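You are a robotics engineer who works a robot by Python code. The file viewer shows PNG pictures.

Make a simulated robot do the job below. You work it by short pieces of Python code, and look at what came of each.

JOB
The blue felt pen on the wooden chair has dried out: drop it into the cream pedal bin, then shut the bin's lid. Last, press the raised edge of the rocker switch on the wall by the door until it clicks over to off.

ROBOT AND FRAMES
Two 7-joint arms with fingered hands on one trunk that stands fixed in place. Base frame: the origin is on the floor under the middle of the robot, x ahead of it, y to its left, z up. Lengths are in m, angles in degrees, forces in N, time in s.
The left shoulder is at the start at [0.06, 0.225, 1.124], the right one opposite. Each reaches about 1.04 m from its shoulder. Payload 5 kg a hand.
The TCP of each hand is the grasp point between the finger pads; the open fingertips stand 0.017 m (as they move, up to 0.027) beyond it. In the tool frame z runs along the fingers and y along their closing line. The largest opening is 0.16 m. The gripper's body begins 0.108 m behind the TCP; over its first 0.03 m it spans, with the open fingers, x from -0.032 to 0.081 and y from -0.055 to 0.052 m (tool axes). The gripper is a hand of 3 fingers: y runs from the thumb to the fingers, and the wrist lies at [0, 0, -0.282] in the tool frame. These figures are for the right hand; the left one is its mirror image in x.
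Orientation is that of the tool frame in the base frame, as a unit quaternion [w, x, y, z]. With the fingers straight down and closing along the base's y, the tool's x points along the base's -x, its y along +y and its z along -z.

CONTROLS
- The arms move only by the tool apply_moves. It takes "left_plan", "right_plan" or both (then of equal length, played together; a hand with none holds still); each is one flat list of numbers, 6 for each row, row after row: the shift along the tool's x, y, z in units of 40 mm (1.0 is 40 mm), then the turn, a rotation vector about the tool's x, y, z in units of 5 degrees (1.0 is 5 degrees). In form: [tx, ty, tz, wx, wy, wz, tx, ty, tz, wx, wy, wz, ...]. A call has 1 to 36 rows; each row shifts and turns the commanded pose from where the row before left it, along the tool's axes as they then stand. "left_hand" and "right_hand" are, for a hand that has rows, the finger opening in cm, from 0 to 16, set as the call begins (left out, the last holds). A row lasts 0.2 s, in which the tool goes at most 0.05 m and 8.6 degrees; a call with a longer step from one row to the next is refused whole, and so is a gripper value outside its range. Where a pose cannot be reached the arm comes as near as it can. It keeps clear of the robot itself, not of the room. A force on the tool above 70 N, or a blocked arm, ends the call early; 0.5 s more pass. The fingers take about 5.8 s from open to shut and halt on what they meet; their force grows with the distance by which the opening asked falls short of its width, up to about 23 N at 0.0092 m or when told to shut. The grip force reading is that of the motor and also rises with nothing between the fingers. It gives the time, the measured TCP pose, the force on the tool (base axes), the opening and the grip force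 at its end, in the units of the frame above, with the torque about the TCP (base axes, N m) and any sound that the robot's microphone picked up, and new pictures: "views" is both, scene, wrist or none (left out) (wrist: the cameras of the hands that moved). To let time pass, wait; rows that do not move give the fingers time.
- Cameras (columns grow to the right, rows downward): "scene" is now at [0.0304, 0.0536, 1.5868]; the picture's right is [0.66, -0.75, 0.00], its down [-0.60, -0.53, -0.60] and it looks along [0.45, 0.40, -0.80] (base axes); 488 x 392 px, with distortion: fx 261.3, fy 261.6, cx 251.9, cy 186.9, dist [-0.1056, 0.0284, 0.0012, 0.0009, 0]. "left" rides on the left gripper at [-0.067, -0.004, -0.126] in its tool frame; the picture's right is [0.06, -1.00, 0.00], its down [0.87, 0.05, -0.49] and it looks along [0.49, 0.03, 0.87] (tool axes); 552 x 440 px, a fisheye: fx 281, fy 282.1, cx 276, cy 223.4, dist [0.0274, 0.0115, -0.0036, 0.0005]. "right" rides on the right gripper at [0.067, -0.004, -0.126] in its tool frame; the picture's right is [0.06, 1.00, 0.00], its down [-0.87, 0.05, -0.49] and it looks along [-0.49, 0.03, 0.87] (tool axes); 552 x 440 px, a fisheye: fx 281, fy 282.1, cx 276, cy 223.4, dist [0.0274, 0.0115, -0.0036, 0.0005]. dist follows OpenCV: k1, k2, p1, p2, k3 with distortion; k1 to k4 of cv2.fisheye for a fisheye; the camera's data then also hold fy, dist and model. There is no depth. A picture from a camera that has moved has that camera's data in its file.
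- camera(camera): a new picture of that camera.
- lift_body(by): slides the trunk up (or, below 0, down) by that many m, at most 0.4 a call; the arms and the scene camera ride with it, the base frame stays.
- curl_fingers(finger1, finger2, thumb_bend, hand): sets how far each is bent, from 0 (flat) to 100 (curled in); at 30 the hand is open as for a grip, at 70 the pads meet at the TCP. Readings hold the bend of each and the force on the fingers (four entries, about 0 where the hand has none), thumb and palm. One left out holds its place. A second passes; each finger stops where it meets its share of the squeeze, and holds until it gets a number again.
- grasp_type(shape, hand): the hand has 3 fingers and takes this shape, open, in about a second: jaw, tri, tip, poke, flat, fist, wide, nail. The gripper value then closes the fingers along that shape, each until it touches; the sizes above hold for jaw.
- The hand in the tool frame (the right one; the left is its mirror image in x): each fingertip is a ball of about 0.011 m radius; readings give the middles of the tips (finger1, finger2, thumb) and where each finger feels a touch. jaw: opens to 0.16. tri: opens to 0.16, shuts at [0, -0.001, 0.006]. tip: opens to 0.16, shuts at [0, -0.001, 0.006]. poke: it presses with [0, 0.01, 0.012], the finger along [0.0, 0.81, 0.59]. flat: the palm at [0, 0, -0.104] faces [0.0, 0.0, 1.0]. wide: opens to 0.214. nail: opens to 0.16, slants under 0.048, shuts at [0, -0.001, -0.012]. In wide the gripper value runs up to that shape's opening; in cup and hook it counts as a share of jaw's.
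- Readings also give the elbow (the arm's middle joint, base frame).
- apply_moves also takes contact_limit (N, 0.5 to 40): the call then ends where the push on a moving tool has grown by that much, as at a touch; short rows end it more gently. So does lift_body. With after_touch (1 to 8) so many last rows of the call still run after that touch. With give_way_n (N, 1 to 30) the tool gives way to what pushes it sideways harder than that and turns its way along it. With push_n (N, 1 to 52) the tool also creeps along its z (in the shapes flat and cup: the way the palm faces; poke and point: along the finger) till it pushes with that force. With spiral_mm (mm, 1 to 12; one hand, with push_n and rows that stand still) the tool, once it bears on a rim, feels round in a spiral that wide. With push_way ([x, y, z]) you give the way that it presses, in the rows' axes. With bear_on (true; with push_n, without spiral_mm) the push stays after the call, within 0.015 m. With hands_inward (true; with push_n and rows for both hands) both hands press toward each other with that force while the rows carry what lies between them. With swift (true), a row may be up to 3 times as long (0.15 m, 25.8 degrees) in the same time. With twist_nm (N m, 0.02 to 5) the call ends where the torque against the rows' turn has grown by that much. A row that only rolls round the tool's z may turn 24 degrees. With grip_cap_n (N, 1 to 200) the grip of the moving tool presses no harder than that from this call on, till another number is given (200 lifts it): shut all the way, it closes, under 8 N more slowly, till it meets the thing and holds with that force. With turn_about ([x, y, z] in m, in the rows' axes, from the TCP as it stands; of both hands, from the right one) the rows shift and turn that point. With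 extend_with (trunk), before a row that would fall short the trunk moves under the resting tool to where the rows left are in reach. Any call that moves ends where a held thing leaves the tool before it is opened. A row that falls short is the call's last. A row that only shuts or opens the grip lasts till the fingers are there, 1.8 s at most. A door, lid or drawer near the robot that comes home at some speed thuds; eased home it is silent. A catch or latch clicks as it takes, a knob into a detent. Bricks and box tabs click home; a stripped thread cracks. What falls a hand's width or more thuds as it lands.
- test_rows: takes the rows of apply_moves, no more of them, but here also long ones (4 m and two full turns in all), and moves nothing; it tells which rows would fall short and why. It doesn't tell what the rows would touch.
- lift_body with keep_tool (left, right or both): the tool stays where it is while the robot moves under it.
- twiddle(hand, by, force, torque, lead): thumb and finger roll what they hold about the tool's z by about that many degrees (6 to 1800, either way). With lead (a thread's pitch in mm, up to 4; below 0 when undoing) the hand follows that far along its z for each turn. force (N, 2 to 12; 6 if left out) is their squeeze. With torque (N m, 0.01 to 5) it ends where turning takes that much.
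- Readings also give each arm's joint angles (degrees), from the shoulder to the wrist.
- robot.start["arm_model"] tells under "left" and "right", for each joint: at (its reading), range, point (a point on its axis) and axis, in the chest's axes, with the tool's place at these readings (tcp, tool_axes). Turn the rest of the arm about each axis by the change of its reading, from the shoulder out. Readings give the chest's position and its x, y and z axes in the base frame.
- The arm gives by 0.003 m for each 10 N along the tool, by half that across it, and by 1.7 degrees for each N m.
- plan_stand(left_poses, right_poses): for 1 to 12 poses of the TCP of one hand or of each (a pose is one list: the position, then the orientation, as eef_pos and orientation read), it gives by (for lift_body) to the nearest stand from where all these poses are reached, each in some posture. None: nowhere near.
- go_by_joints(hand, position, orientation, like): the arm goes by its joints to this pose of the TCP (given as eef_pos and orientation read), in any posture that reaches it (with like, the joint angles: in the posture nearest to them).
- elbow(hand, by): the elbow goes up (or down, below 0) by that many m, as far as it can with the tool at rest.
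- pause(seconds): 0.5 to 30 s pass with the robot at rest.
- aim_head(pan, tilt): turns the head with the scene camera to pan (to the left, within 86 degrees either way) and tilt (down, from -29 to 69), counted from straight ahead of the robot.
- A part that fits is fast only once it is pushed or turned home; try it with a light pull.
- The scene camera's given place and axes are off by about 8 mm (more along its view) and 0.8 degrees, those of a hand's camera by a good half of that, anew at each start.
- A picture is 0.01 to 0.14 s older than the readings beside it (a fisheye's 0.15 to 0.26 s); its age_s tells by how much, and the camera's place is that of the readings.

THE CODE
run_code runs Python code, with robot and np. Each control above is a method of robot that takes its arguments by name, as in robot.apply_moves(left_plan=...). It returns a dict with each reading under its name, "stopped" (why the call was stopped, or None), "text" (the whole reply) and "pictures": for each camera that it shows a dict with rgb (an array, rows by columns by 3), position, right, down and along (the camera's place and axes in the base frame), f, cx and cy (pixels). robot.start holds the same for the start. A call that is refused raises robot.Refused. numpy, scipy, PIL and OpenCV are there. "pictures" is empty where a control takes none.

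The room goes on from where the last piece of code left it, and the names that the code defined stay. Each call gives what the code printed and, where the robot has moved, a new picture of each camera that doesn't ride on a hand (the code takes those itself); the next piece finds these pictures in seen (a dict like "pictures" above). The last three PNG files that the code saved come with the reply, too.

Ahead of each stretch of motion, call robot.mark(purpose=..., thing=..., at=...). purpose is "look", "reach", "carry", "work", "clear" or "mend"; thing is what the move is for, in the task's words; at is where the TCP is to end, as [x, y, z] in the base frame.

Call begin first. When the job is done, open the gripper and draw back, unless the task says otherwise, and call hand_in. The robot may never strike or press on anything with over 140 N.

Request:
begin()

```text
The code runs in /workdir/runs/start0.
clock: 0.0
left_eef_pos: [0.0708, 0.6855, 1.2904]
left_orientation: [0.0, 0.0, 1.0, 0.001]
left_ft_force: [0.7, 0.5, 0.2]
left_wrist_torque: [0.03, -0.03, 0.03]
left_finger_gap: 0.1596
left_grip_force: 0.0
left_shape: jaw
left_bend: [30.0, 30.0, 30.0]
left_finger forces: [0.0, 0.0, 0.0, 0.0, 0.0, 0.0]
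left_fingertips: [[-0.0147, 0.0909, 0.0065], [0.015, 0.0913, 0.0054], [0.0003, -0.0915, 0.0044]]
left_joint angles: [76.1, -9.9, -8.9, 76.3, -41.1, 114.6, -33.8]
left_elbow: [0.0462, 0.3346, 1.5115]
right_eef_pos: [0.3647, 0.0443, 1.382]
right_orientation: [-0.001, 0.0, 1.0, 0.0]
right_ft_force: [-0.7, 0.0, 0.2]
right_wrist_torque: [0.0, -0.01, -0.02]
right_finger_gap: 0.1601
right_grip_force: 0.1
right_shape: jaw
right_bend: [30.0, 30.0, 30.0]
right_finger forces: [0.0, 0.0, 0.1, 0.0, 0.0, 0.0]
right_fingertips: [[0.0151, 0.09, 0.0071], [-0.0145, 0.0905, 0.0069], [0.0002, -0.0922, 0.0047]]
right_joint angles: [-65.5, 21.8, -16.1, 66.2, -60.0, 138.3, -94.4]
right_elbow: [0.1478, -0.1938, 1.5136]
trunk travel left (down, up): [-0.512, 0.078]
chest position: [-0.0001, 0.0009, 1.1234]
chest axes: [[1.0, 0.0, 0.0], [0.0, 1.0, -0.0001], [0.0, 0.0001, 1.0]]
head pan, tilt: [41.5, 52.9]
at 0 s; pictures: scene
```

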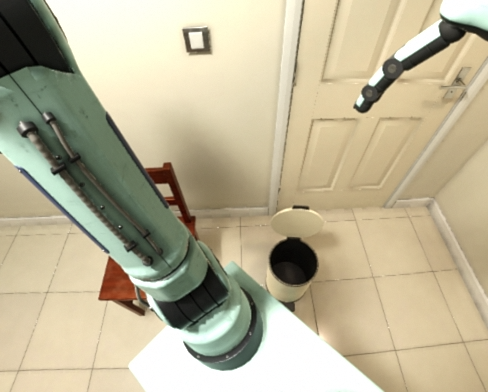

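```python
import numpy as np, cv2
from PIL import Image
print(robot.start.keys())
print(robot.start['arm_model'])
def save(p,name,scale=2):
    im=Image.fromarray(np.asarray(p['rgb']).astype(np.uint8))
    im=im.resize((im.width*scale,im.height*scale),Image.LANCZOS); im.save(name)
P={}
for c in ['scene','left','right']:
    r=robot.camera(camera=c)
    p=r['pictures'][c]; P[c]=p
    print(c,{k:v for k,v in p.items() if k!='rgb'})
    save(p,c+'0.png')
```

```text
dict_keys(['stopped', 'text', 'clock', 'left_eef_pos', 'left_orientation', 'left_ft_force', 'left_wrist_torque', 'left_finger_gap', 'left_grip_force', 'left_shape', 'left_bend', 'left_finger forces', 'left_fingertips', 'left_joint angles', 'left_elbow', 'right_eef_pos', 'right_orientation', 'right_ft_force', 'right_wrist_torque', 'right_finger_gap', 'right_grip_force', 'right_shape', 'right_bend', 'right_finger forces', 'right_fingertips', 'right_joint angles', 'right_elbow', 'trunk travel left (down, up)', 'chest position', 'chest axes', 'head pan, tilt', 'pictures', 'arm_model'])
{'left': {'at': [76.1, -9.92, -8.89, 76.27, -41.11, 114.57, -33.79], 'range': [[-129.0, 129.0], [-84.0, 118.0], [-147.0, 147.0], [2.0, 147.0], [-164.0, 164.0], [-164.0, 164.0], [-172.0, 172.0]], 'point': [[0.06, 0.1661, -0.1603], [0.06, 0.2247, 0.0001], [0.055, 0.2464, 0.1185], [0.0466, 0.3353, 0.388], [0.0524, 0.4456, 0.4337], [0.0696, 0.6848, 0.4486], [0.0696, 0.6848, 0.3786]], 'axis': [[0.0, 0.3428, 0.9394], [-0.9708, 0.2256, -0.0823], [0.0414, -0.1805, -0.9827], [-0.9956, 0.075, -0.0557], [-0.0715, -0.9955, -0.0618], [-0.7196, -0.4818, 0.5001], [0.0, -0.0002, 1.0]], 'slides': [False, False, False, False, False, False, False], 'tcp': [0.0695, 0.6849, 0.1668], 'tool_axes': [[-1.0, -0.0001, 0.0], [-0.0001, 1.0, 0.0002], [0.0, 0.0002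, -1.0]]}, 'right': {'at': [-65.45, 21.85, -16.07, 66.15, -60.0, 138.32, -94.38], 'range': [[-129.0, 129.0], [-84.0, 118.0], [-147.0, 147.0], [2.0, 147.0], [-164.0, 164.0], [-164.0, 164.0], [-172.0, 172.0]], 'point': [[0.06, -0.1664, -0.1604], [0.06, -0.225, 0.0], [0.0786, -0.225, 0.1191], [0.1463, -0.1949, 0.3931], [0.2134, -0.1269, 0.4649], [0.3652, 0.0438, 0.5396], [0.3653, 0.0438, 0.4696]], 'axis': [[0.0, 0.343, -0.9393], [-0.9096, 0.3903, 0.1425], [0.1546, -0.0004, 0.988], [-0.7674, 0.6298, 0.1204], [0.6317, 0.7102, 0.3107], [0.0664, 0.8637, -0.4996], [0.0007, 0.0006, -1.0]], 'slides': [False, False, False, False, False, False, False], 'tcp': [0.3654, 0.044, 0.2578], 'tool_axes': [[-1.0, -0.0002, -0.0007], [-0.0002, 1.0, 0.0006], [0.0007, 0.0006, -1.0]]}}
scene {'position': array([0.0304, 0.0536, 1.5868]), 'right': array([ 6.624e-01, -7.492e-01,  1.000e-04]), 'down': array([-0.5977, -0.5286, -0.6028]), 'along': array([ 0.4516,  0.3992, -0.7979]), 'f': 261.3, 'cx': 251.9, 'cy': 186.9, 'fy': 261.6, 'dist': array([-0.1056,  0.0284,  0.0012,  0.0009,  0.    ]), 'model': 'radial', 'age_s': 0.046}
left {'position': array([0.1363, 0.6822, 1.4159]), 'right': array([-6.470e-02, -9.979e-01,  2.000e-04]), 'down': array([-0.8684,  0.0563,  0.4926]), 'along': array([-0.4916,  0.0317, -0.8702]), 'f': 281.0, 'cx': 276.0, 'cy': 223.4, 'fy': 282.1, 'dist': array([ 0.0274,  0.0115, -0.0036,  0.0005]), 'model': 'fisheye', 'age_s': 0.196}
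right {'position': array([0.299 , 0.0406, 1.5069]), 'right': array([-6.18e-02,  9.98e-01, -5.00e-04]), 'down': array([0.8689, 0.054 , 0.4921]), 'along': array([ 0.4911,  0.0299, -0.8706]), 'f': 281.0, 'cx': 276.0, 'cy': 223.4, 'fy': 282.1, 'dist': array([ 0.0274,  0.0115, -0.0036,  0.0005]), 'model': 'fisheye', 'age_s': 0.201}
at 0 s; pictures: scene0.png, left0.png, right0.png
```

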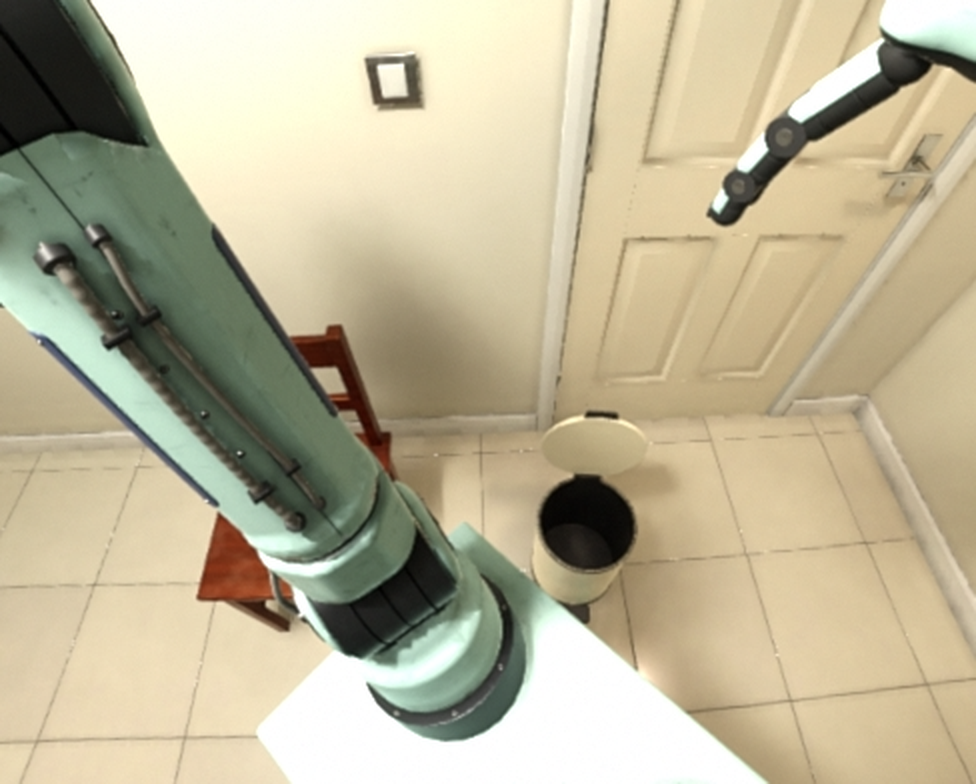

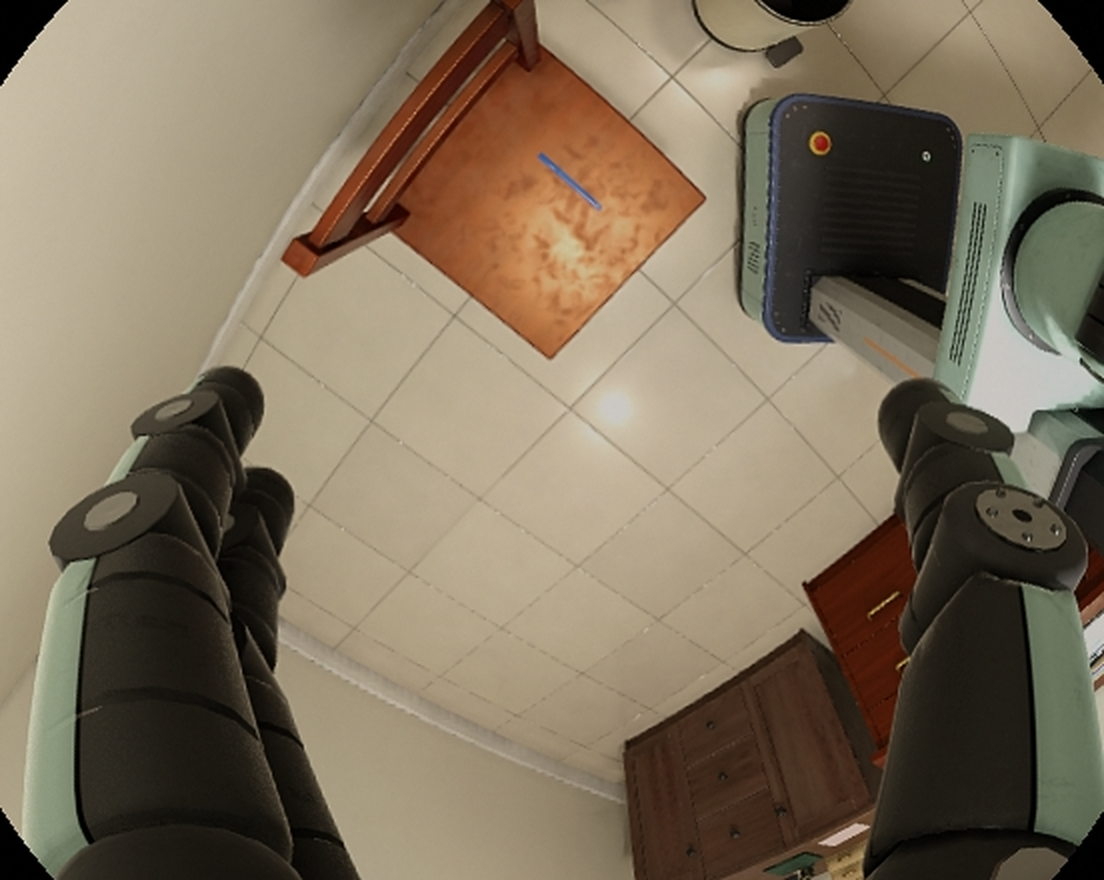

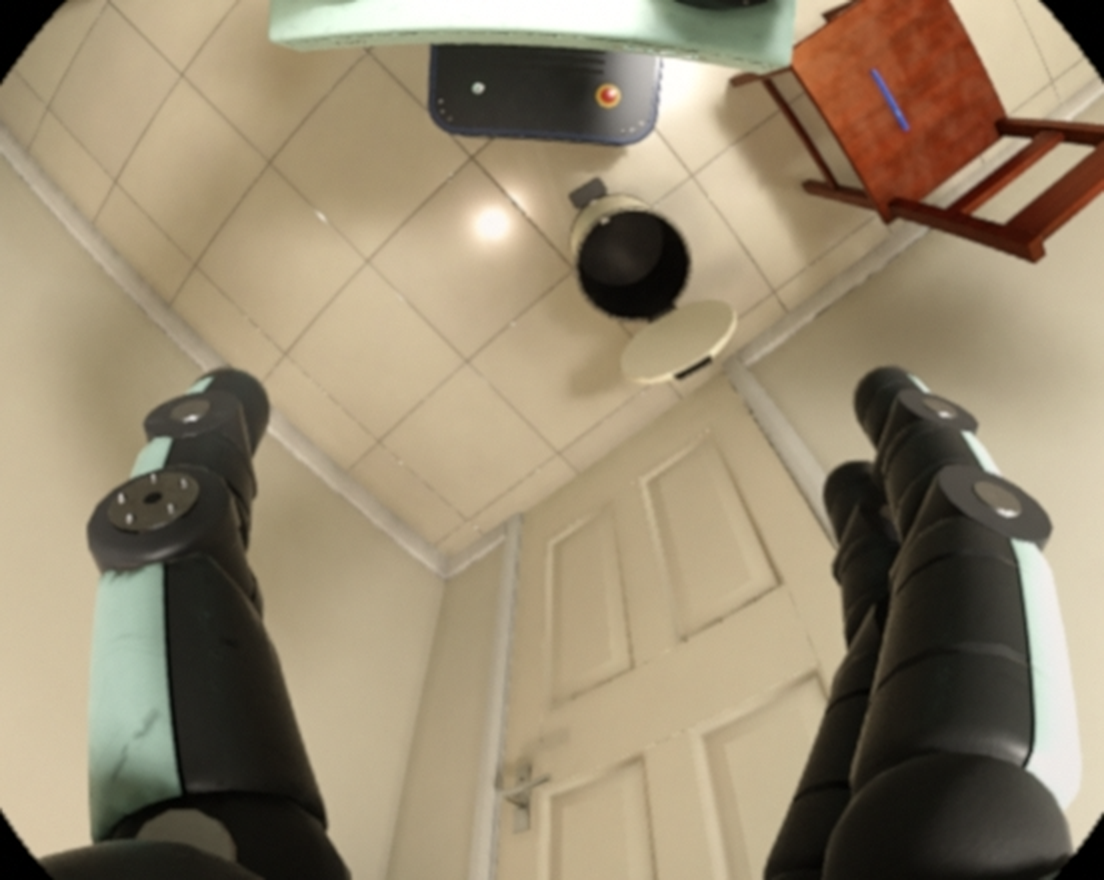

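```python
from scipy.spatial.transform import Rotation as Rot, Slerp
np.set_printoptions(precision=4,suppress=True,linewidth=150)
def K(p): return np.array([[p['f'],0,p['cx']],[0,p.get('fy',p['f']),p['cy']],[0,0,1.]])
def Rc(p): return np.array([p['right'],p['down'],p['along']]).T
def ray(p,u,v):
    pt=np.array([[[u,v]]],float)
    if p['model']=='fisheye':
        xd=(u-p['cx'])/p['f']; yd=(v-p['cy'])/p['fy']; td=np.hypot(xd,yd); k=p['dist']; t=td
        for _ in range(30):
            t-= (t*(1+k[0]*t**2+k[1]*t**4+k[2]*t**6+k[3]*t**8)-td)/(1+3*k[0]*t**2+5*k[1]*t**4+7*k[2]*t**6+9*k[3]*t**8)
        d=np.array([np.sin(t)*xd/max(td,1e-9),np.sin(t)*yd/max(td,1e-9),np.cos(t)])
    else:
        n=cv2.undistortPointsIter(pt,K(p),np.array(p['dist'],float),None,None,(3,100,1e-10))[0,0]; d=np.array([n[0],n[1],1.])
    d=Rc(p)@d
    return np.array(p['position'],float),d/np.linalg.norm(d)
def proj(p,X):
    X=np.atleast_2d(np.array(X,float)); c=(X-p['position'])@Rc(p)
    if p['model']=='fisheye':
        r=np.hypot(c[:,0],c[:,1]); t=np.arctan2(r,c[:,2]); k=p['dist']
        td=t*(1+k[0]*t**2+k[1]*t**4+k[2]*t**6+k[3]*t**8)
        return np.c_[p['cx']+p['f']*td*c[:,0]/r, p['cy']+p['fy']*td*c[:,1]/r]
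    return cv2.projectPoints(c,np.zeros(3),np.zeros(3),K(p),np.array(p['dist'],float))[0][:,0]
def tri(*obs):
    A=np.zeros((3,3));b=np.zeros(3);rs=[]
    for p,u,v in obs:
        o,d=ray(p,u,v);M=np.eye(3)-np.outer(d,d);A+=M;b+=M@o;rs.append((o,M))
    X=np.linalg.solve(A,b)
    return X,np.array([np.linalg.norm(M@(X-o)) for o,M in rs])
def onz(p,u,v,z):
    o,d=ray(p,u,v);return o+d*(z-o[2])/d[2]
def crop(p,u0,v0,u1,v1,name,s=8,pts=None,gamma=1):
    a=np.asarray(p['rgb'])[v0:v1,u0:u1].astype(np.uint8)
    if gamma!=1: a=(255*(a/255.)**gamma).astype(np.uint8)
    a=cv2.resize(a,None,fx=s,fy=s,interpolation=cv2.INTER_CUBIC)
    a=np.ascontiguousarray(a)
    st=10 if s>=5 else 20
    for u in range((u0//st+1)*st,u1,st):
        x=int((u-u0+.5)*s);cv2.line(a,(x,0),(x,8),(0,255,0),1);cv2.putText(a,str(u),(x-12,20),0,.4,(0,160,0),1)
    for v in range((v0//st+1)*st,v1,st):
        y=int((v-v0+.5)*s);cv2.line(a,(0,y),(8,y),(0,255,0),1);cv2.putText(a,str(v),(10,y+4),0,.4,(0,160,0),1)
    if pts is not None:
        for u,v in pts: cv2.circle(a,(int((u-u0+.5)*s),int((v-v0+.5)*s)),2,(255,0,255),-1)
    Image.fromarray(a).save(name)
h=lambda x,y:((x+.5)/2-.5,(y+.5)/2-.5)
S0,L0,R0=P['scene'],P['left'],P['right']
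print('pen a',tri((L0,*h(540,155)),(R0,*h(907,130))))
print('pen b',tri((L0,*h(600,208)),(R0,*h(874,70))))
print('seat fr',tri((L0,*h(706,198)),(R0,*h(791,63))))
print('pedal',tri((L0,*h(785,52)),(R0,*h(587,193))))
print('bin rim c',tri((S0,*h(587,524)),(R0,*h(633,264))))
print('lid tab',tri((S0,*h(601,414)),(R0,*h(694,368))))
print('corner',tri((S0,*h(865,398)),(R0,*h(446,578))))
print('door frame',tri((S0,*h(536,417)),(R0,*h(748,366))))
for q in [(10,450),(400,436),(530,431),(790,414),(855,411)]: print(onz(S0,*h(*q),0))
crop(S0,170,15,225,65,'a.png',14)
crop(S0,255,195,335,320,'b.png',8)
crop(R0,275,80,385,205,'c.png',8)
```

```text
pen a (array([0.1405, 0.7026, 0.4895]), array([0.0041, 0.0041]))
pen b (array([0.0477, 0.6122, 0.4903]), array([0.0019, 0.0019]))
seat fr (array([0.0691, 0.4413, 0.4956]), array([0.0098, 0.0098]))
pedal (array([0.3857, 0.1297, 0.0728]), array([0.0026, 0.0026]))
bin rim c (array([0.4991, 0.2096, 0.4033]), array([0.0017, 0.0017]))
lid tab (array([0.6178, 0.2967, 0.6494]), array([0.0011, 0.0011]))
corner (array([ 1.4439, -0.2062,  0.2927]), array([0.0023, 0.0023]))
door frame (array([0.7765, 0.5809, 0.1649]), array([0.0058, 0.0058]))
[-0.5488  1.9921  0.    ]
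[0.4826 0.9424 0.    ]
[ 0.8012  0.6142 -0.    ]
[ 1.4922 -0.0665  0.    ]
[ 1.6759 -0.2572  0.    ]
at 0 s; pictures: a.png, b.png, c.png
```

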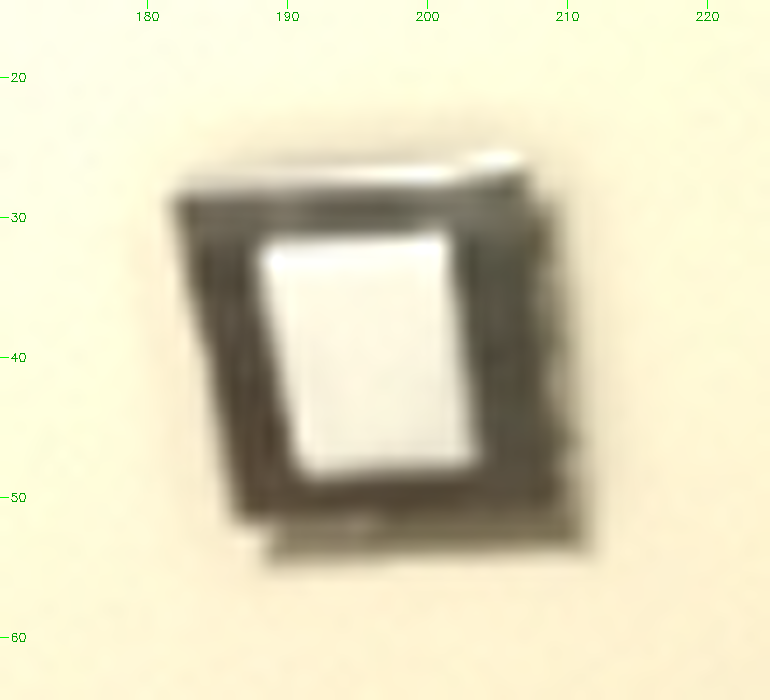

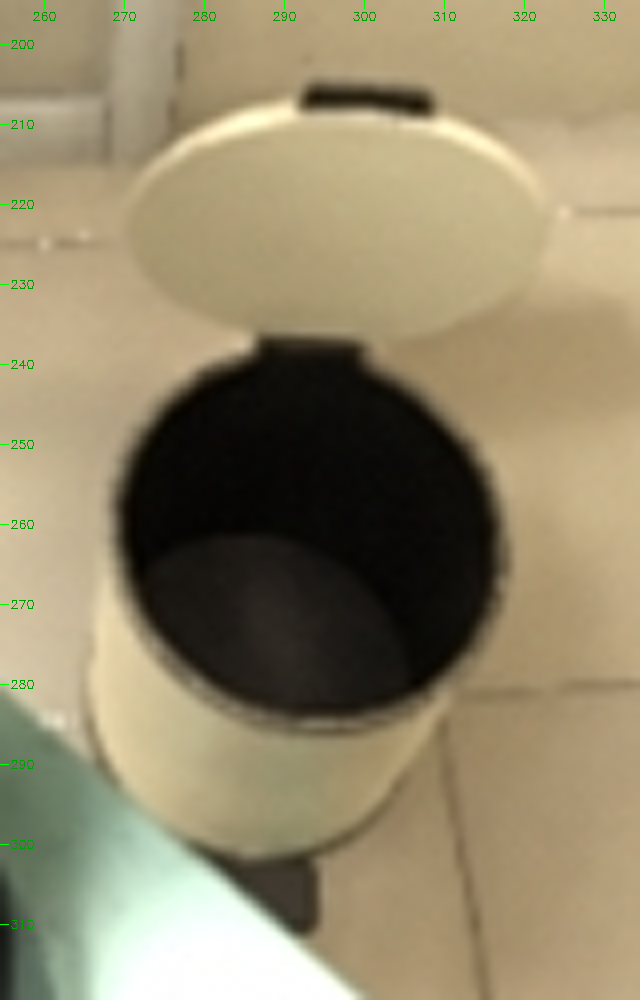

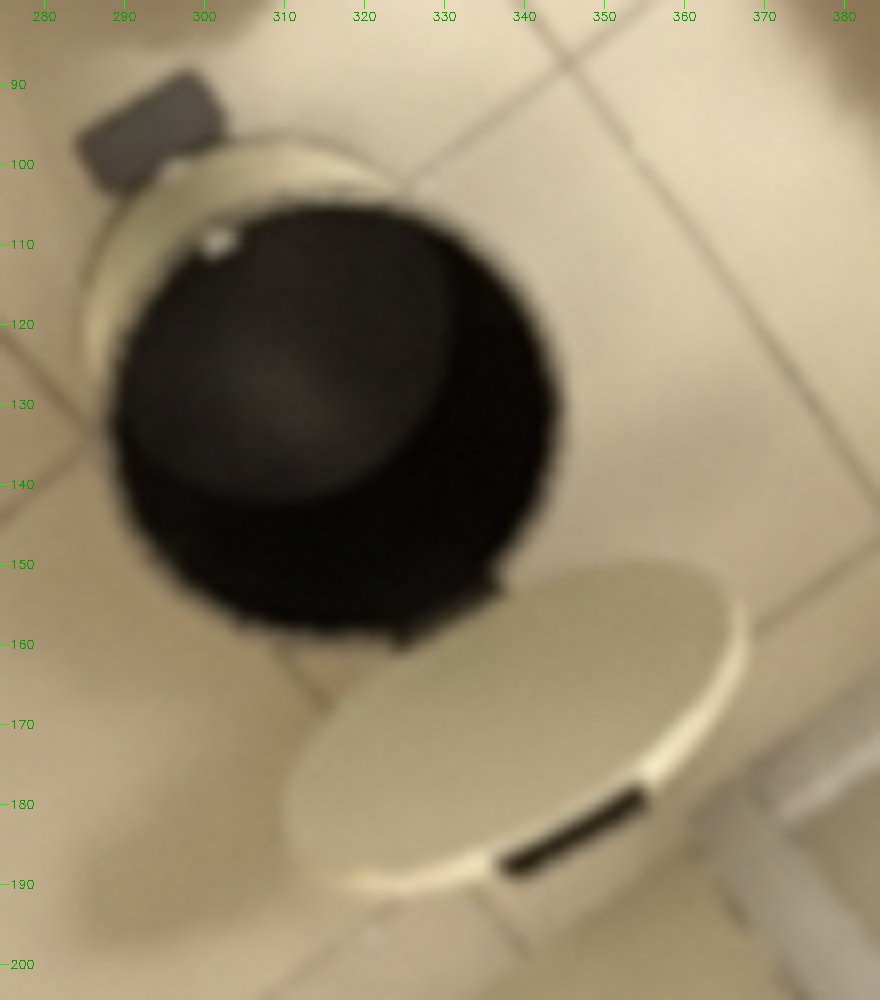

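```python
def q2R(q): return Rot.from_quat([q[1],q[2],q[3],q[0]])
def R2q(R): q=R.as_quat(); return [float(q[3]),float(q[0]),float(q[1]),float(q[2])]
ST=dict(robot.start)
def upd(r):
    ST.update({k:v for k,v in r.items() if k not in('pictures',)}); return r
def pose(hand='left'): return np.array(ST[hand+'_eef_pos'],float),q2R(ST[hand+'_orientation'])
def rows_from(poses,start):
    p,R=start;out=[]
    for p2,R2 in poses:
        out+=list(R.inv().apply(np.array(p2)-p)/0.04)+list(np.degrees((R.inv()*R2).as_rotvec())/5)
        p,R=np.array(p2),R2
    return [float(x) for x in out]
def ease(n,a=0.25):
    t=(np.arange(n)+.5)/n; v=np.minimum(1,np.minimum(t,1-t)/a+0.1); s=np.cumsum(v); return s/s[-1]
def line(a,b,step=0.045,ang=7.5,n=None):
    D=np.linalg.norm(b[0]-a[0]);A=np.degrees((a[1].inv()*b[1]).magnitude())
    if n is None:
        n=1
        while True:
            m=np.diff(np.r_[0,ease(n)]).max()
            if m*D<=step and m*A<=ang: break
            n+=1
    sl=Slerp([0,1],Rot.concatenate([a[1],b[1]]))
    return [(a[0]+(b[0]-a[0])*s,sl(min(s,1))) for s in ease(n)]
def show(r,hand='left'):
    print('stopped:',r.get('stopped'))
    for k in ['eef_pos','orientation','ft_force','wrist_torque','finger_gap','grip_force','finger forces','fingertips','joint angles','elbow']:
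        print(' ',k,r.get(hand+'_'+k))
    print('  clock',r.get('clock'),'chest',r.get('chest position'))
    print('  other:',{k:v for k,v in r.items() if k not in robot.start})
DOWN=q2R([0,0,1,0])
def yawR(d): return Rot.from_euler('z',d,degrees=True)*DOWN
nW=np.array([1,1,0])/2**.5
def onplane(p,u,v,n,d):
    o,r=ray(p,u,v);return o+r*(d-o@n)/(r@n)
sw=onplane(S0,196,40,nW,1.43/2**.5);print('switch',sw)
print('chair back top right',tri((S0,*h(335,328)),(R0,*h(1038,250))))
print('seat front-left',tri((S0,*h(198,598)),(L0,*h(551,358))))
for q in [(551,358),(706,198),(541,46),(385,222)]: print(onz(L0,*h(*q),0.475))
pen=np.array([0.094,0.657,0.485])
Rg=yawR(44.3)
print(robot.plan_stand(left_poses=[list(pen)+R2q(Rg),[0.49,0.2,0.42]+R2q(Rg)]))
path=line(pose(),(pen+[0,0,0.2],Rg))
print(len(path))
r=robot.test_rows(left_plan=rows_from(path+[(pen,Rg),(pen+[0,0,.12],Rg),(np.array([0.49,0.2,0.6]),Rg),(np.array([0.49,0.2,0.42]),Rg)],pose()));print(r['text'])
crop(L0,255,65,315,115,'a.png',14)
```

```text
switch [0.6057 0.8243 1.1946]
chair back top right (array([0.3002, 0.7026, 0.889 ]), array([0.0005, 0.0005]))
seat front-left (array([-0.2105,  0.7064,  0.4726]), array([0.0039, 0.0039]))
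[-0.2137  0.7074  0.475 ]
[0.0577 0.4336 0.475 ]
[0.3133 0.6884 0.475 ]
[0.0535 0.9682 0.475 ]
{'stopped': None, 'text': 'by: 0.0', 'by': 0.0, 'pictures': {}}
17
every row is in reach
left fingertips at the last pose, as now bent (base frame): [[0.437, 0.274, 0.416], [0.415, 0.253, 0.416], [0.554, 0.132, 0.417]]
at 0 s; pictures: scene, a.png
```

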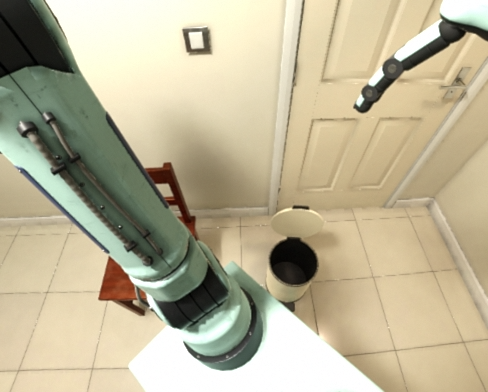

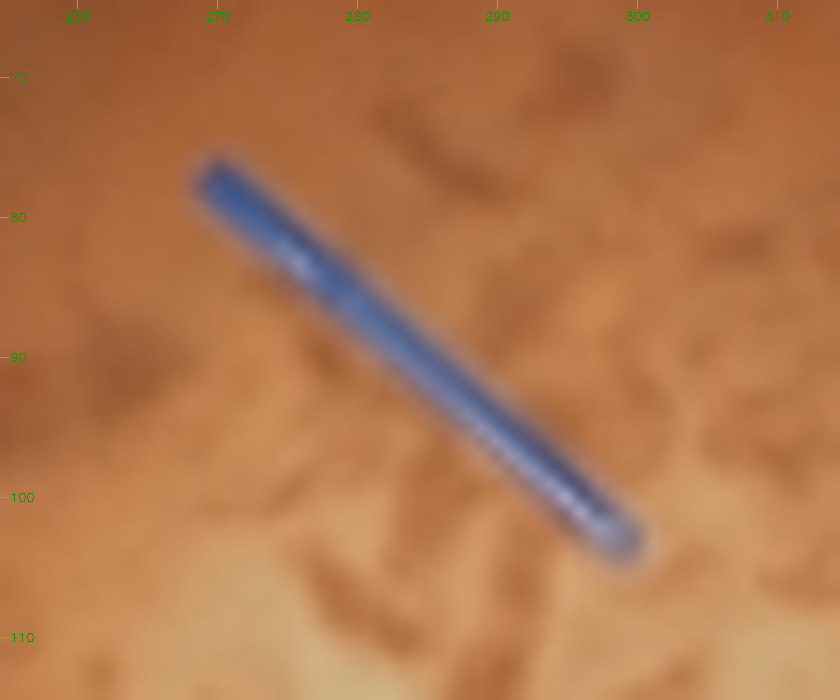

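```python
robot.mark(purpose='reach',thing='blue felt pen',at=[0.094,0.657,0.48])
r=upd(robot.grasp_type(shape='nail',hand='left'))
path=line(pose(),(pen+[0,0,0.11],Rg),step=0.042)
r=upd(robot.apply_moves(left_plan=rows_from(path,pose()),left_hand=2.6));show(r)
L1=upd(robot.camera(camera='left'))['pictures']['left'];save(L1,'a.png')
print(ST['left_finger_gap'],ST['left_fingertips'],ST['left_eef_pos'])
```

```text
stopped: None
  eef_pos [0.092, 0.6543, 0.5949]
  orientation [-0.001, -0.377, 0.926, 0.0]
  ft_force [-0.5, 0.9, 0.0]
  wrist_torque [0.02, 0.01, 0.01]
  finger_gap 0.0265
  grip_force 0.1
  finger forces [0.0, 0.0, 0.0, 0.1, 0.1, 0.0]
  fingertips [[-0.0153, 0.0235, -0.0116], [0.0152, 0.0229, -0.012], [-0.0003, -0.0244, -0.0127]]
  joint angles [84.3, 49.4, -2.4, 110.1, 15.2, 0.7, 33.4]
  elbow [0.0883, 0.6158, 1.2279]
  clock 5.5 chest [-0.0, 0.001, 1.1238]
  other: {"left joints allow a turn about the tool's z of": [360.0, -280.0]}
0.0265 [[-0.0153, 0.0235, -0.0116], [0.0152, 0.0229, -0.012], [-0.0003, -0.0244, -0.0127]] [0.092, 0.6543, 0.5949]
at 6 s; pictures: scene, a.png
```

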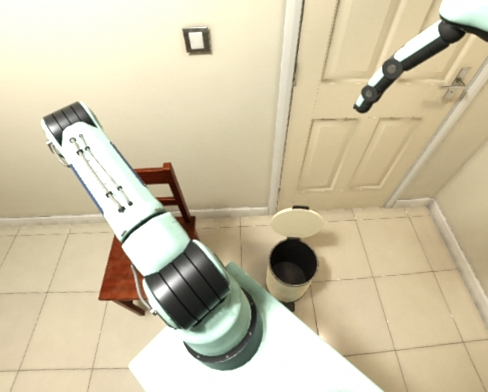

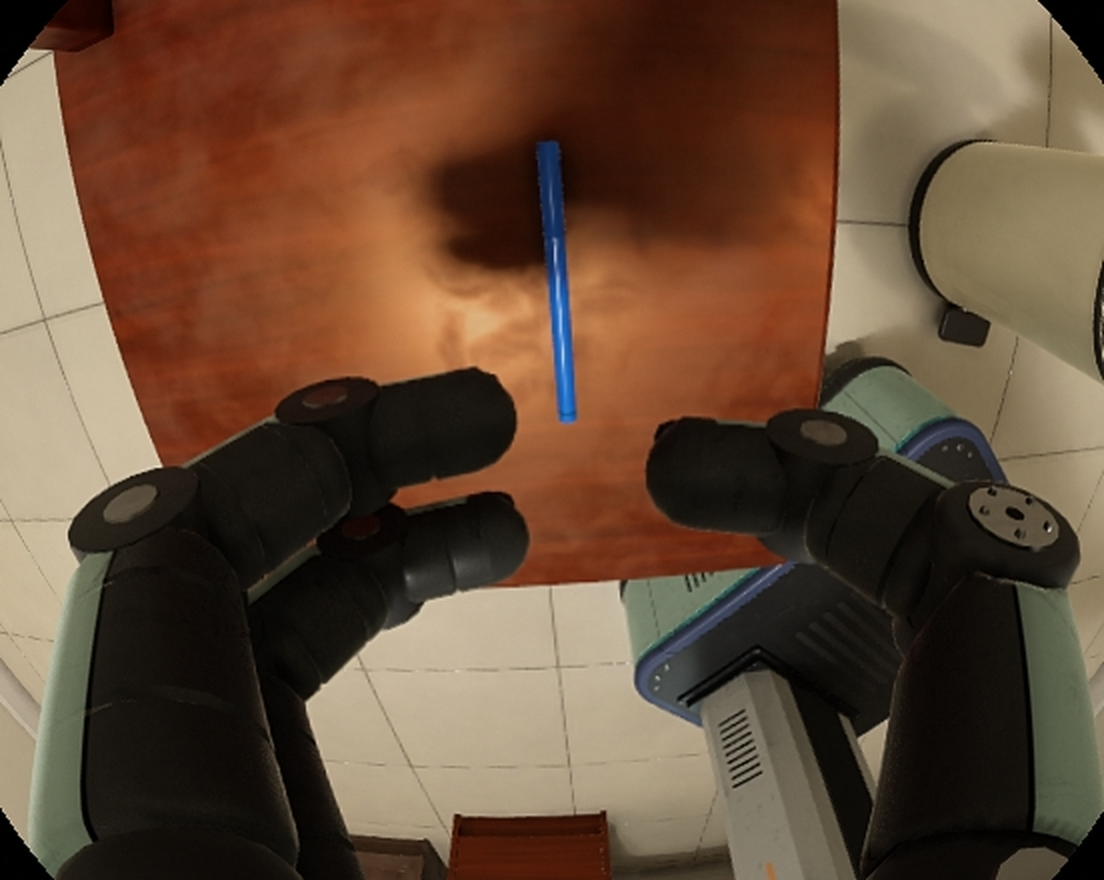

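```python
print({k:v for k,v in L1.items() if k!='rgb'})
a=tri((L0,269.2,76.6),(L1,*h(548,142)));b=tri((L0,299.5,103.8),(L1,*h(567.5,421)));print(a,b,np.linalg.norm(a[0]-b[0]))
a=tri((L0,269.2,76.6),(L1,*h(548,142)),(R0,*h(907,130)));b=tri((L0,299.5,103.8),(L1,*h(567.5,421)),(R0,*h(874,70)));print(a,b,np.linalg.norm(a[0]-b[0]))
tW=np.array([-1,1,0])/2**.5
for z in [0.46,0.47,0.48,0.49]:
    A=onz(L1,*h(548,142),z+.005);B=onz(L1,*h(567.5,421),z+.005)
    A0=onz(L0,269.2,76.6,z+.005);B0=onz(L0,299.5,103.8,z+.005)
    print(z,(A+B)/2,np.linalg.norm(A-B),np.linalg.norm(A0-B0),np.degrees(np.arctan2(*(A-B)[[1,0]])), 'w',np.linalg.norm(onz(L1,*h(548,290),z)-onz(L1,*h(569,290),z)))
    print('   L1 edges',[round(onz(L1,*h(*q),z)@tW,4) for q in [(56,60),(104,302),(160,460),(838,60),(834,222),(820,390)]],[round(onz(L1,*h(*q),z)@nW,4) for q in [(552,585)]])
    print('   L0 edges',[round(onz(L0,*h(*q),z)@tW,4) for q in [(400,236),(551,358),(541,46),(706,198)]],[round(onz(L0,*h(*q),z)@nW,4) for q in [(551,358),(706,198)]])
p,R=pose()
tips=p+R.apply(np.array(ST['left_fingertips']))
crop(L1,210,50,370,310,'a.png',4,pts=proj(L1,tips),gamma=.6)
```

```text
{'position': array([0.1433, 0.6981, 0.72  ]), 'right': array([ 0.6533, -0.757 , -0.0003]), 'down': array([-0.6582, -0.5683,  0.4939]), 'along': array([-0.374 , -0.3225, -0.8696]), 'f': 281.0, 'cx': 276.0, 'cy': 223.4, 'fy': 282.1, 'dist': array([ 0.0274,  0.0115, -0.0036,  0.0005]), 'model': 'fisheye', 'age_s': 0.224}
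(array([0.1372, 0.6865, 1.2725]), array([0.0012, 0.0012])) (array([0.0451, 0.6077, 0.458 ]), array([0.0035, 0.0035])) 0.8234697625578659
(array([0.143 , 0.703 , 0.4898]), array([0.0042, 0.0027, 0.0016])) (array([0.0497, 0.6137, 0.4829]), array([0.005 , 0.0066, 0.0031])) 0.12928206276613186
0.46 [0.098  0.6554 0.465 ] 0.13491198570708265 0.133437969153739 44.862012930566486 w 0.009848273025967703
   L1 edges [np.float64(0.6501), np.float64(0.6525), np.float64(0.6528), np.float64(0.2582), np.float64(0.2584), np.float64(0.2565)] [np.float64(0.3485)]
   L0 edges [np.float64(0.6542), np.float64(0.6555), np.float64(0.2633), np.float64(0.2639)] [np.float64(0.3454), np.float64(0.3437)]
0.47 [0.0998 0.657  0.475 ] 0.12962131960092263 0.1320346883760154 44.862012930566515 w 0.009469493294199698
   L1 edges [np.float64(0.6402), np.float64(0.6425), np.float64(0.6428), np.float64(0.2634), np.float64(0.2635), np.float64(0.2618)] [np.float64(0.3579)]
   L0 edges [np.float64(0.6514), np.float64(0.6527), np.float64(0.2646), np.float64(0.2652)] [np.float64(0.3479), np.float64(0.3462)]
0.48 [0.1016 0.6587 0.485 ] 0.12433065349476247 0.13063140759829178 44.862012930566465 w 0.009090713562431693
   L1 edges [np.float64(0.6303), np.float64(0.6325), np.float64(0.6328), np.float64(0.2686), np.float64(0.2687), np.float64(0.267)] [np.float64(0.3674)]
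   L0 edges [np.float64(0.6486), np.float64(0.6499), np.float64(0.2658), np.float64(0.2664)] [np.float64(0.3503), np.float64(0.3486)]
0.49 [0.1034 0.6604 0.495 ] 0.11903998738860243 0.12922812682056814 44.86201293056651 w 0.008711933830663689
   L1 edges [np.float64(0.6203), np.float64(0.6225), np.float64(0.6227), np.float64(0.2737), np.float64(0.2738), np.float64(0.2722)] [np.float64(0.3769)]
   L0 edges [np.float64(0.6458), np.float64(0.6471), np.float64(0.2671), np.float64(0.2677)] [np.float64(0.3528), np.float64(0.3511)]
at 6 s; pictures: a.png
```

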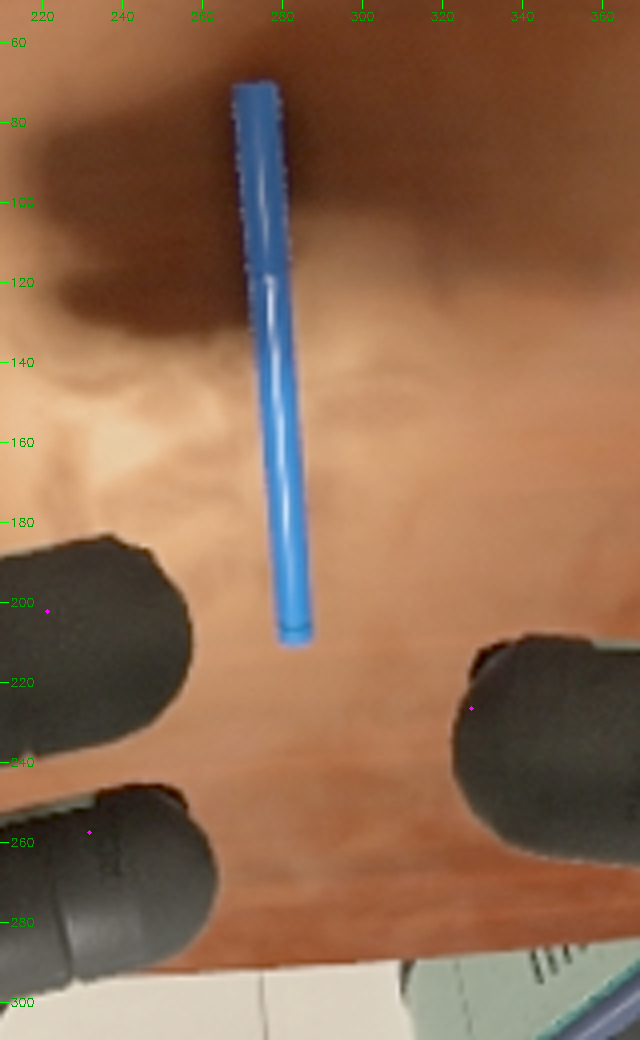

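```python
tiles={'L0':[(570,409),(458,315),(373,422),(481,499),(580,566),(666,490),(676,303),(768,400),(749,553),(660,619),(838,477),(262,340),(411,572),(309,508),(503,627),(672,77)],
'L1':[(46,320),(555,666),(1051,222),(358,659),(557,757),(1017,337)],
'R0':[(471,158),(367,262),(469,361),(271,165),(183,76),(692,175),(286,356),(382,441),(560,450),(367,54),(784,303),(199,267)],
'S0':[(93,586),(186,737),(747,554),(791,701),(868,543),(948,681),(712,439),(481,453),(36,741)]}
PP={'L0':L0,'L1':L1,'R0':R0,'S0':S0}
for k,v in tiles.items():
    print(k,[(round(float(onz(PP[k],*h(*q),0)@nW),3),round(float(onz(PP[k],*h(*q),0)@tW),3)) for q in v])
def outline(p,c,angs,r0,r1):
    g=np.asarray(p['rgb']).astype(np.float32)[:,:,0];out=[]
    from scipy.ndimage import map_coordinates
    for a in np.radians(angs):
        rr=np.arange(r0,r1,.1);u=c[0]+rr*np.cos(a);v=c[1]+rr*np.sin(a)
        s=map_coordinates(g,[v,u],order=1);th=(s[:10].mean()+s[-10:].mean())/2
        i=np.argmax(s>th);out.append((u[i],v[i]))
    return np.array(out)
o10=outline(L1,(233,210),range(-40,61,10),18,32);o11=outline(L1,(242,268),range(-30,61,10),16,28);o12=outline(L1,(346,236),range(120,211,10),17,30)
o00=outline(L0,(113,201),range(-100,31,10),12,26);o01=outline(L0,(130,250),range(-80,21,10),10,24);o02=outline(L0,(459,208),range(160,281,10),12,26)
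crop(L1,210,170,370,310,'a.png',6,pts=np.r_[o10,o11,o12],gamma=.6)
t0=np.array(robot.start['left_eef_pos'])+q2R(robot.start['left_orientation']).apply(np.array(robot.start['left_fingertips']))
crop(L0,70,170,500,290,'b.png',3,pts=np.r_[o00,o01,o02,proj(L0,t0)],gamma=.6)
```

```text
L0 [(0.094, 0.864), (0.497, 0.854), (0.498, 1.27), (0.095, 1.27), (-0.319, 1.268), (-0.311, 0.871), (0.092, 0.452), (-0.316, 0.459), (-0.729, 0.855), (-0.724, 1.27), (-0.721, 0.458), (0.904, 1.272), (0.091, 1.679), (0.502, 1.69), (-0.313, 1.677), (0.499, 0.049)]
L1 [(0.5, 1.27), (-0.315, 0.454), (0.536, -0.393), (-0.287, 0.864), (-0.689, 0.476), (0.34, -0.361)]
R0 [(0.104, -0.342), (0.103, -0.744), (0.507, -0.739), (-0.292, -0.739), (-0.694, -0.735), (0.51, 0.062), (0.104, -1.144), (0.505, -1.135), (0.9, -0.736), (-0.293, -0.343), (0.962, 0.065), (-0.288, -1.132)]
S0 [(0.519, 1.262), (0.117, 0.853), (0.514, -0.765), (0.107, -0.762), (0.511, -1.178), (0.107, -1.232), (0.925, -0.772), (0.924, 0.043), (0.118, 1.261)]
at 6 s; pictures: a.png, b.png
```

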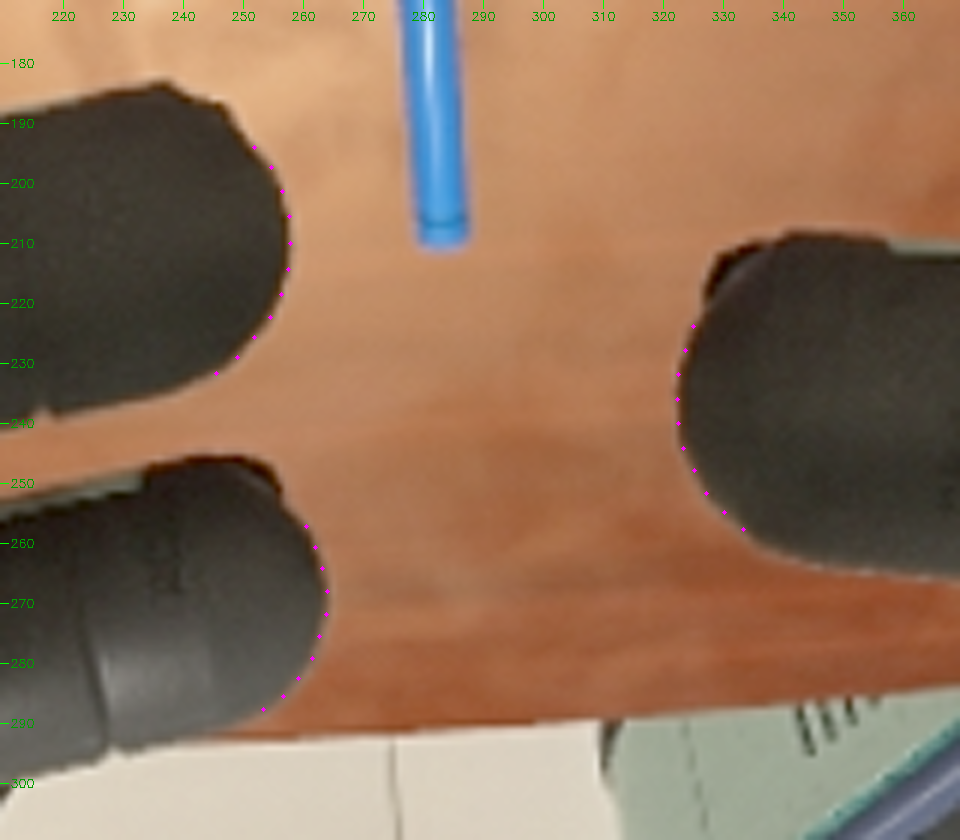

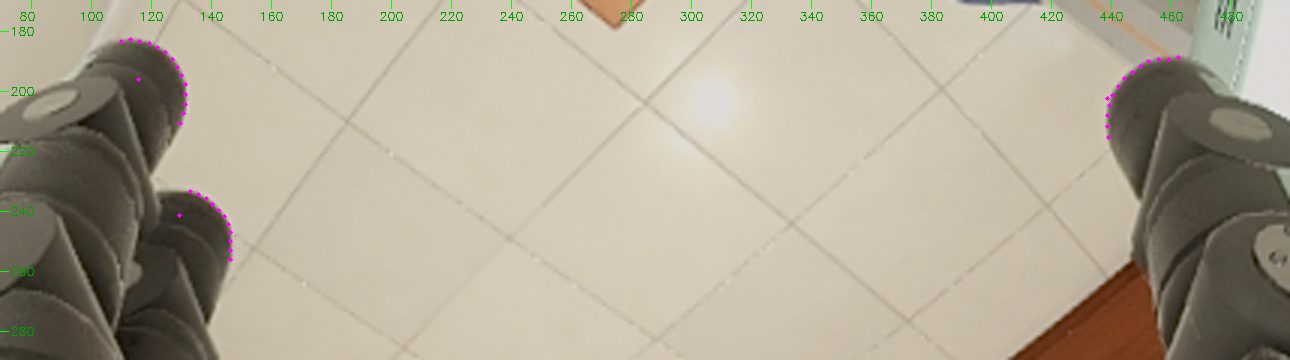

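```python
from scipy.optimize import least_squares
def corr(p,x):
    q=dict(p);R=Rc(p);q['position']=np.array(p['position'])+R@x[:3]
    R2=R@Rot.from_rotvec(x[3:6]).as_matrix();q['right'],q['down'],q['along']=R2.T;return q
T=[]
for k,v in tiles.items():
    for q in v:
        X=onz(PP[k],*h(*q),0);i=(X@nW-0.1)/0.405;j=(X@tW-0.05)/0.405
        if abs(i-round(i))<.11 and abs(j-round(j))<.11: T.append((k,h(*q),round(i),round(j)))
t1=tips.copy()
tR=np.array(robot.start['right_eef_pos'])+q2R(robot.start['right_orientation']).apply(np.array(robot.start['right_fingertips']))
oR0=outline(R0,(446,201),range(160,281,10),12,26);oR1=outline(R0,(428,248),range(160,261,10),10,24);oR2=outline(R0,(114,203),range(-100,21,10),12,27)
B=[('L0',t0[0],o00),('L0',t0[1],o01),('L0',t0[2],o02),('L1',t1[0],o10),('L1',t1[1],o11),('L1',t1[2],o12),('R0',tR[0],oR0),('R0',tR[1],oR1),('R0',tR[2],oR2)]
shared=[[('L0',269.2,76.6),('L1',*h(548,142)),('R0',*h(907,130))],[('L0',299.5,103.8),('L1',*h(567.5,421)),('R0',*h(874,70))],
[('S0',*h(198,598)),('L0',*h(551,358))],[('S0',300.3,206.5),('R0',346,183.5)]]
def res(x,v=False):
    C={'L0':corr(L0,x[:6]),'L1':corr(L1,x[:6]),'R0':corr(R0,x[6:12]),'S0':corr(S0,x[12:18])}
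    n0,t0_,yaw,s,rf,rt=x[18:24];n=np.array([np.cos(yaw),np.sin(yaw),0]);t=np.array([-n[1],n[0],0])
    r1=np.array([(proj(C[k],(n0+i*s)*n+(t0_+j*s)*t)[0]-uv)/.7 for k,uv,i,j in T]).ravel()
    r2=[]
    for m,(k,c,o) in enumerate(B):
        e=[]
        for u,w in o:
            oo,d=ray(C[k],u,w);e.append((np.linalg.norm(np.cross(c-oo,d))-(rt if m%3==2 else rf))/.0012)
        r2+=e
        if v:print(k,m,np.round(np.array(e)*1.2,1))
    r3=np.concatenate([tri(*[(C[k],u,w) for k,u,w in o])[1]/.002 for o in shared])
    if v:print(np.round(r1*.7,1),r3*2)
    pr=x[:18]/np.array(([.004]*3+[.007]*3)*2+[.008]*3+[.014]*3)
    return np.r_[r1,r2,r3,pr,(rf-.011)/.001,(rt-.0115)/.001]
x0=np.r_[np.zeros(18),.1,.05,np.pi/4,.405,.011,.011]
f=least_squares(res,x0,loss='soft_l1',x_scale=.01);X=f.x;res(X,True)
print(X[:6],X[6:12],X[12:18],X[18:],np.degrees(X[20]))
xL,xR,xS=X[:6],X[6:12],X[12:18]
L0c,L1c,R0c,S0c=corr(L0,xL),corr(L1,xL),corr(R0,xR),corr(S0,xS)
for z in [0.455,0.46,0.465,0.47,0.475]:
    A=onz(L1c,*h(548,142),z+.005);Bb=onz(L1c,*h(567.5,421),z+.005)
    A0=onz(L0c,269.2,76.6,z+.005);B0=onz(L0c,299.5,103.8,z+.005)
    print(z,(A+Bb)/2,(A0+B0)/2,np.linalg.norm(A-Bb),np.linalg.norm(A0-B0),np.degrees(np.arctan2(*(A-Bb)[[1,0]])))
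    print('   L1 edges',np.array([onz(L1c,*h(*q),z)@tW for q in [(56,60),(104,302),(160,460),(838,60),(834,222),(820,390)]]),onz(L1c,*h(552,585),z)@nW)
    print('   L0 edges',np.array([onz(L0c,*h(*q),z)@tW for q in [(400,236),(551,358),(541,46),(706,198)]]),np.array([onz(L0c,*h(*q),z)@nW for q in [(551,358),(706,198)]]))
C={'L0':L0c,'L1':L1c,'R0':R0c,'S0':S0c}
for o in shared: print(tri(*[(C[k],u,w) for k,u,w in o]))
```

```text
L0 0 [ 0.4  0.2 -0.  -0.2 -0.5 -0.5 -0.6 -0.8 -0.8 -0.7 -0.8 -0.7 -0.6 -0.2]
L0 1 [ 0.1 -0.  -0.1 -0.1 -0.1 -0.   0.1  0.1  0.   0.1  0.4]
L0 2 [ 0.8  0.6  0.6  0.5  0.5  0.3  0.2 -0.1 -0.1 -0.1 -0.4 -0.6 -0.4]
L1 3 [0.6 0.7 0.6 0.6 0.5 0.5 0.4 0.4 0.2 0.4 0.4]
L1 4 [ 0.4  0.2  0.   0.  -0.  -0.3 -0.2 -0.3 -0.2 -0.2]
L1 5 [-0.7 -0.7 -0.5 -0.5 -0.3 -0.3 -0.2 -0.1 -0.1  0.1]
R0 6 [-0.1 -0.2 -0.4 -0.5 -0.5 -0.4 -0.5 -0.3 -0.2  0.   0.1  0.4  0.6]
R0 7 [ 1.1  0.7  0.6  0.4  0.3  0.2 -0.  -0.3 -0.5 -0.6 -0.7]
R0 8 [ 0.5  0.7  0.3  0.2  0.2  0.2  0.1  0.1  0.1 -0.   0.1 -0.2 -0.2]
[ 0.3 -0.1 -1.4  0.9 -0.1 -0.2  0.3  0.1 -0.7 -0.2  1.2 -0.6 -0.8  0.4 -0.  -0.6 -1.6  0.  -0.3 -0.1  0.  -0.3 -0.  -0.6  0.  -0.2  1.1 -1.   0.1
  0.1 -0.3  0.2 -0.8 -0.9  0.5  0.4 -7.2  9.3  2.2  4.7  5.   3.7  0.8 -0.2  0.7  0.  -0.1  0.4 -0.6 -0.5 -0.8  0.   0.2 -0.1  0.3 -0.2 -0.6  0.8
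  0.3  1.6  0.3 -1.2 -1.6 -0.   0.6 -0.5 -1.   0.3  0.1 -0.2  0.3 -0.2 -0.5 -0.4 -0.3  0.3 -0.4 -0.   0.2  0.1] [1.2543 1.4081 0.8028 1.1036 2.3918 1.6584 0.1533 0.1533 2.5994 2.5994]
[-0.0078 -0.004   0.0116  0.0028  0.0033 -0.0028] [-0.0023 -0.0029  0.0025 -0.0039 -0.0005 -0.0071] [ 0.0075  0.0089  0.01   -0.0039 -0.0107 -0.0029] [0.1043 0.0536 0.789  0.4022 0.0094 0.0117] 45.2057535044875
0.455 [0.0935 0.661  0.46  ] [0.0923 0.6636 0.46  ] 0.13100440731669277 0.13243089664386865 45.09518175860428
   L1 edges [0.6509 0.6523 0.6519 0.2694 0.2693 0.2673] 0.3547226824459764
   L0 edges [0.6564 0.6562 0.2685 0.2677] [0.3514 0.351 ]
0.46 [0.0943 0.6619 0.465 ] [0.0925 0.6637 0.465 ] 0.12836256411238325 0.1317293396415201 45.095181758604234
   L1 edges [0.6459 0.6473 0.6469 0.272  0.2719 0.27  ] 0.359438259443964
   L0 edges [0.655  0.6548 0.2692 0.2684] [0.3526 0.3522]
0.465 [0.0952 0.6627 0.47  ] [0.0928 0.6639 0.47  ] 0.12572072090807393 0.13102778263917156 45.09518175860424
   L1 edges [0.641  0.6423 0.642  0.2746 0.2745 0.2726] 0.36415383644195154
   L0 edges [0.6536 0.6534 0.2699 0.269 ] [0.3539 0.3534]
0.47 [0.0961 0.6635 0.475 ] [0.093 0.664 0.475] 0.12307887770376462 0.13032622563682306 45.095181758604255
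   L1 edges [0.636  0.6374 0.637  0.2772 0.2771 0.2752] 0.36886941343993906
   L0 edges [0.6522 0.6521 0.2705 0.2697] [0.3551 0.3547]
0.475 [0.0969 0.6644 0.48  ] [0.0932 0.6641 0.48  ] 0.1204370344994553 0.12962466863447442 45.09518175860426
   L1 edges [0.6311 0.6324 0.632  0.2798 0.2797 0.2778] 0.37358499043792665
   L0 edges [0.6508 0.6507 0.2712 0.2703] [0.3563 0.3559]
(array([0.14  , 0.7087, 0.4636]), array([0.0013, 0.0014, 0.0008]))
(array([0.0458, 0.6164, 0.4624]), array([0.0011, 0.0024, 0.0017]))
(array([-0.2217,  0.7129,  0.4387]), array([0.0002, 0.0002]))
(array([0.6387, 0.3078, 0.5917]), array([0.0026, 0.0026]))
at 6 s; pictures: none, as the robot has not moved
```

```python
Rg=yawR(45.1)
robot.mark(purpose='reach',thing='blue felt pen',at=[0.094,0.661,0.455])
path=line(pose(),(np.array([0.094,0.661,0.482]),Rg),step=0.03)
r=upd(robot.apply_moves(left_plan=rows_from(path,pose()),views='wrist'));show(r)
L2=r['pictures']['left'];save(L2,'a.png')
```

```text
stopped: None
  eef_pos [0.0976, 0.6606, 0.4829]
  orientation [0.0, -0.384, 0.923, -0.003]
  ft_force [0.3, 0.0, -0.5]
  wrist_torque [0.03, 0.02, -0.01]
  finger_gap 0.0265
  grip_force 0.0
  finger forces [0.1, 0.0, 0.0, 0.1, 0.0, 0.1]
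  fingertips [[-0.0153, 0.0235, -0.0116], [0.0152, 0.0229, -0.012], [-0.0003, -0.0244, -0.0127]]
  joint angles [85.2, 65.4, -1.4, 95.1, 16.1, -0.3, 33.7]
  elbow [0.0922, 0.6257, 1.1168]
  clock 6.9 chest [-0.0, 0.001, 1.1238]
  other: {"left joints allow a turn about the tool's z of": [360.0, -280.0]}
at 7 s; pictures: scene, a.png
```

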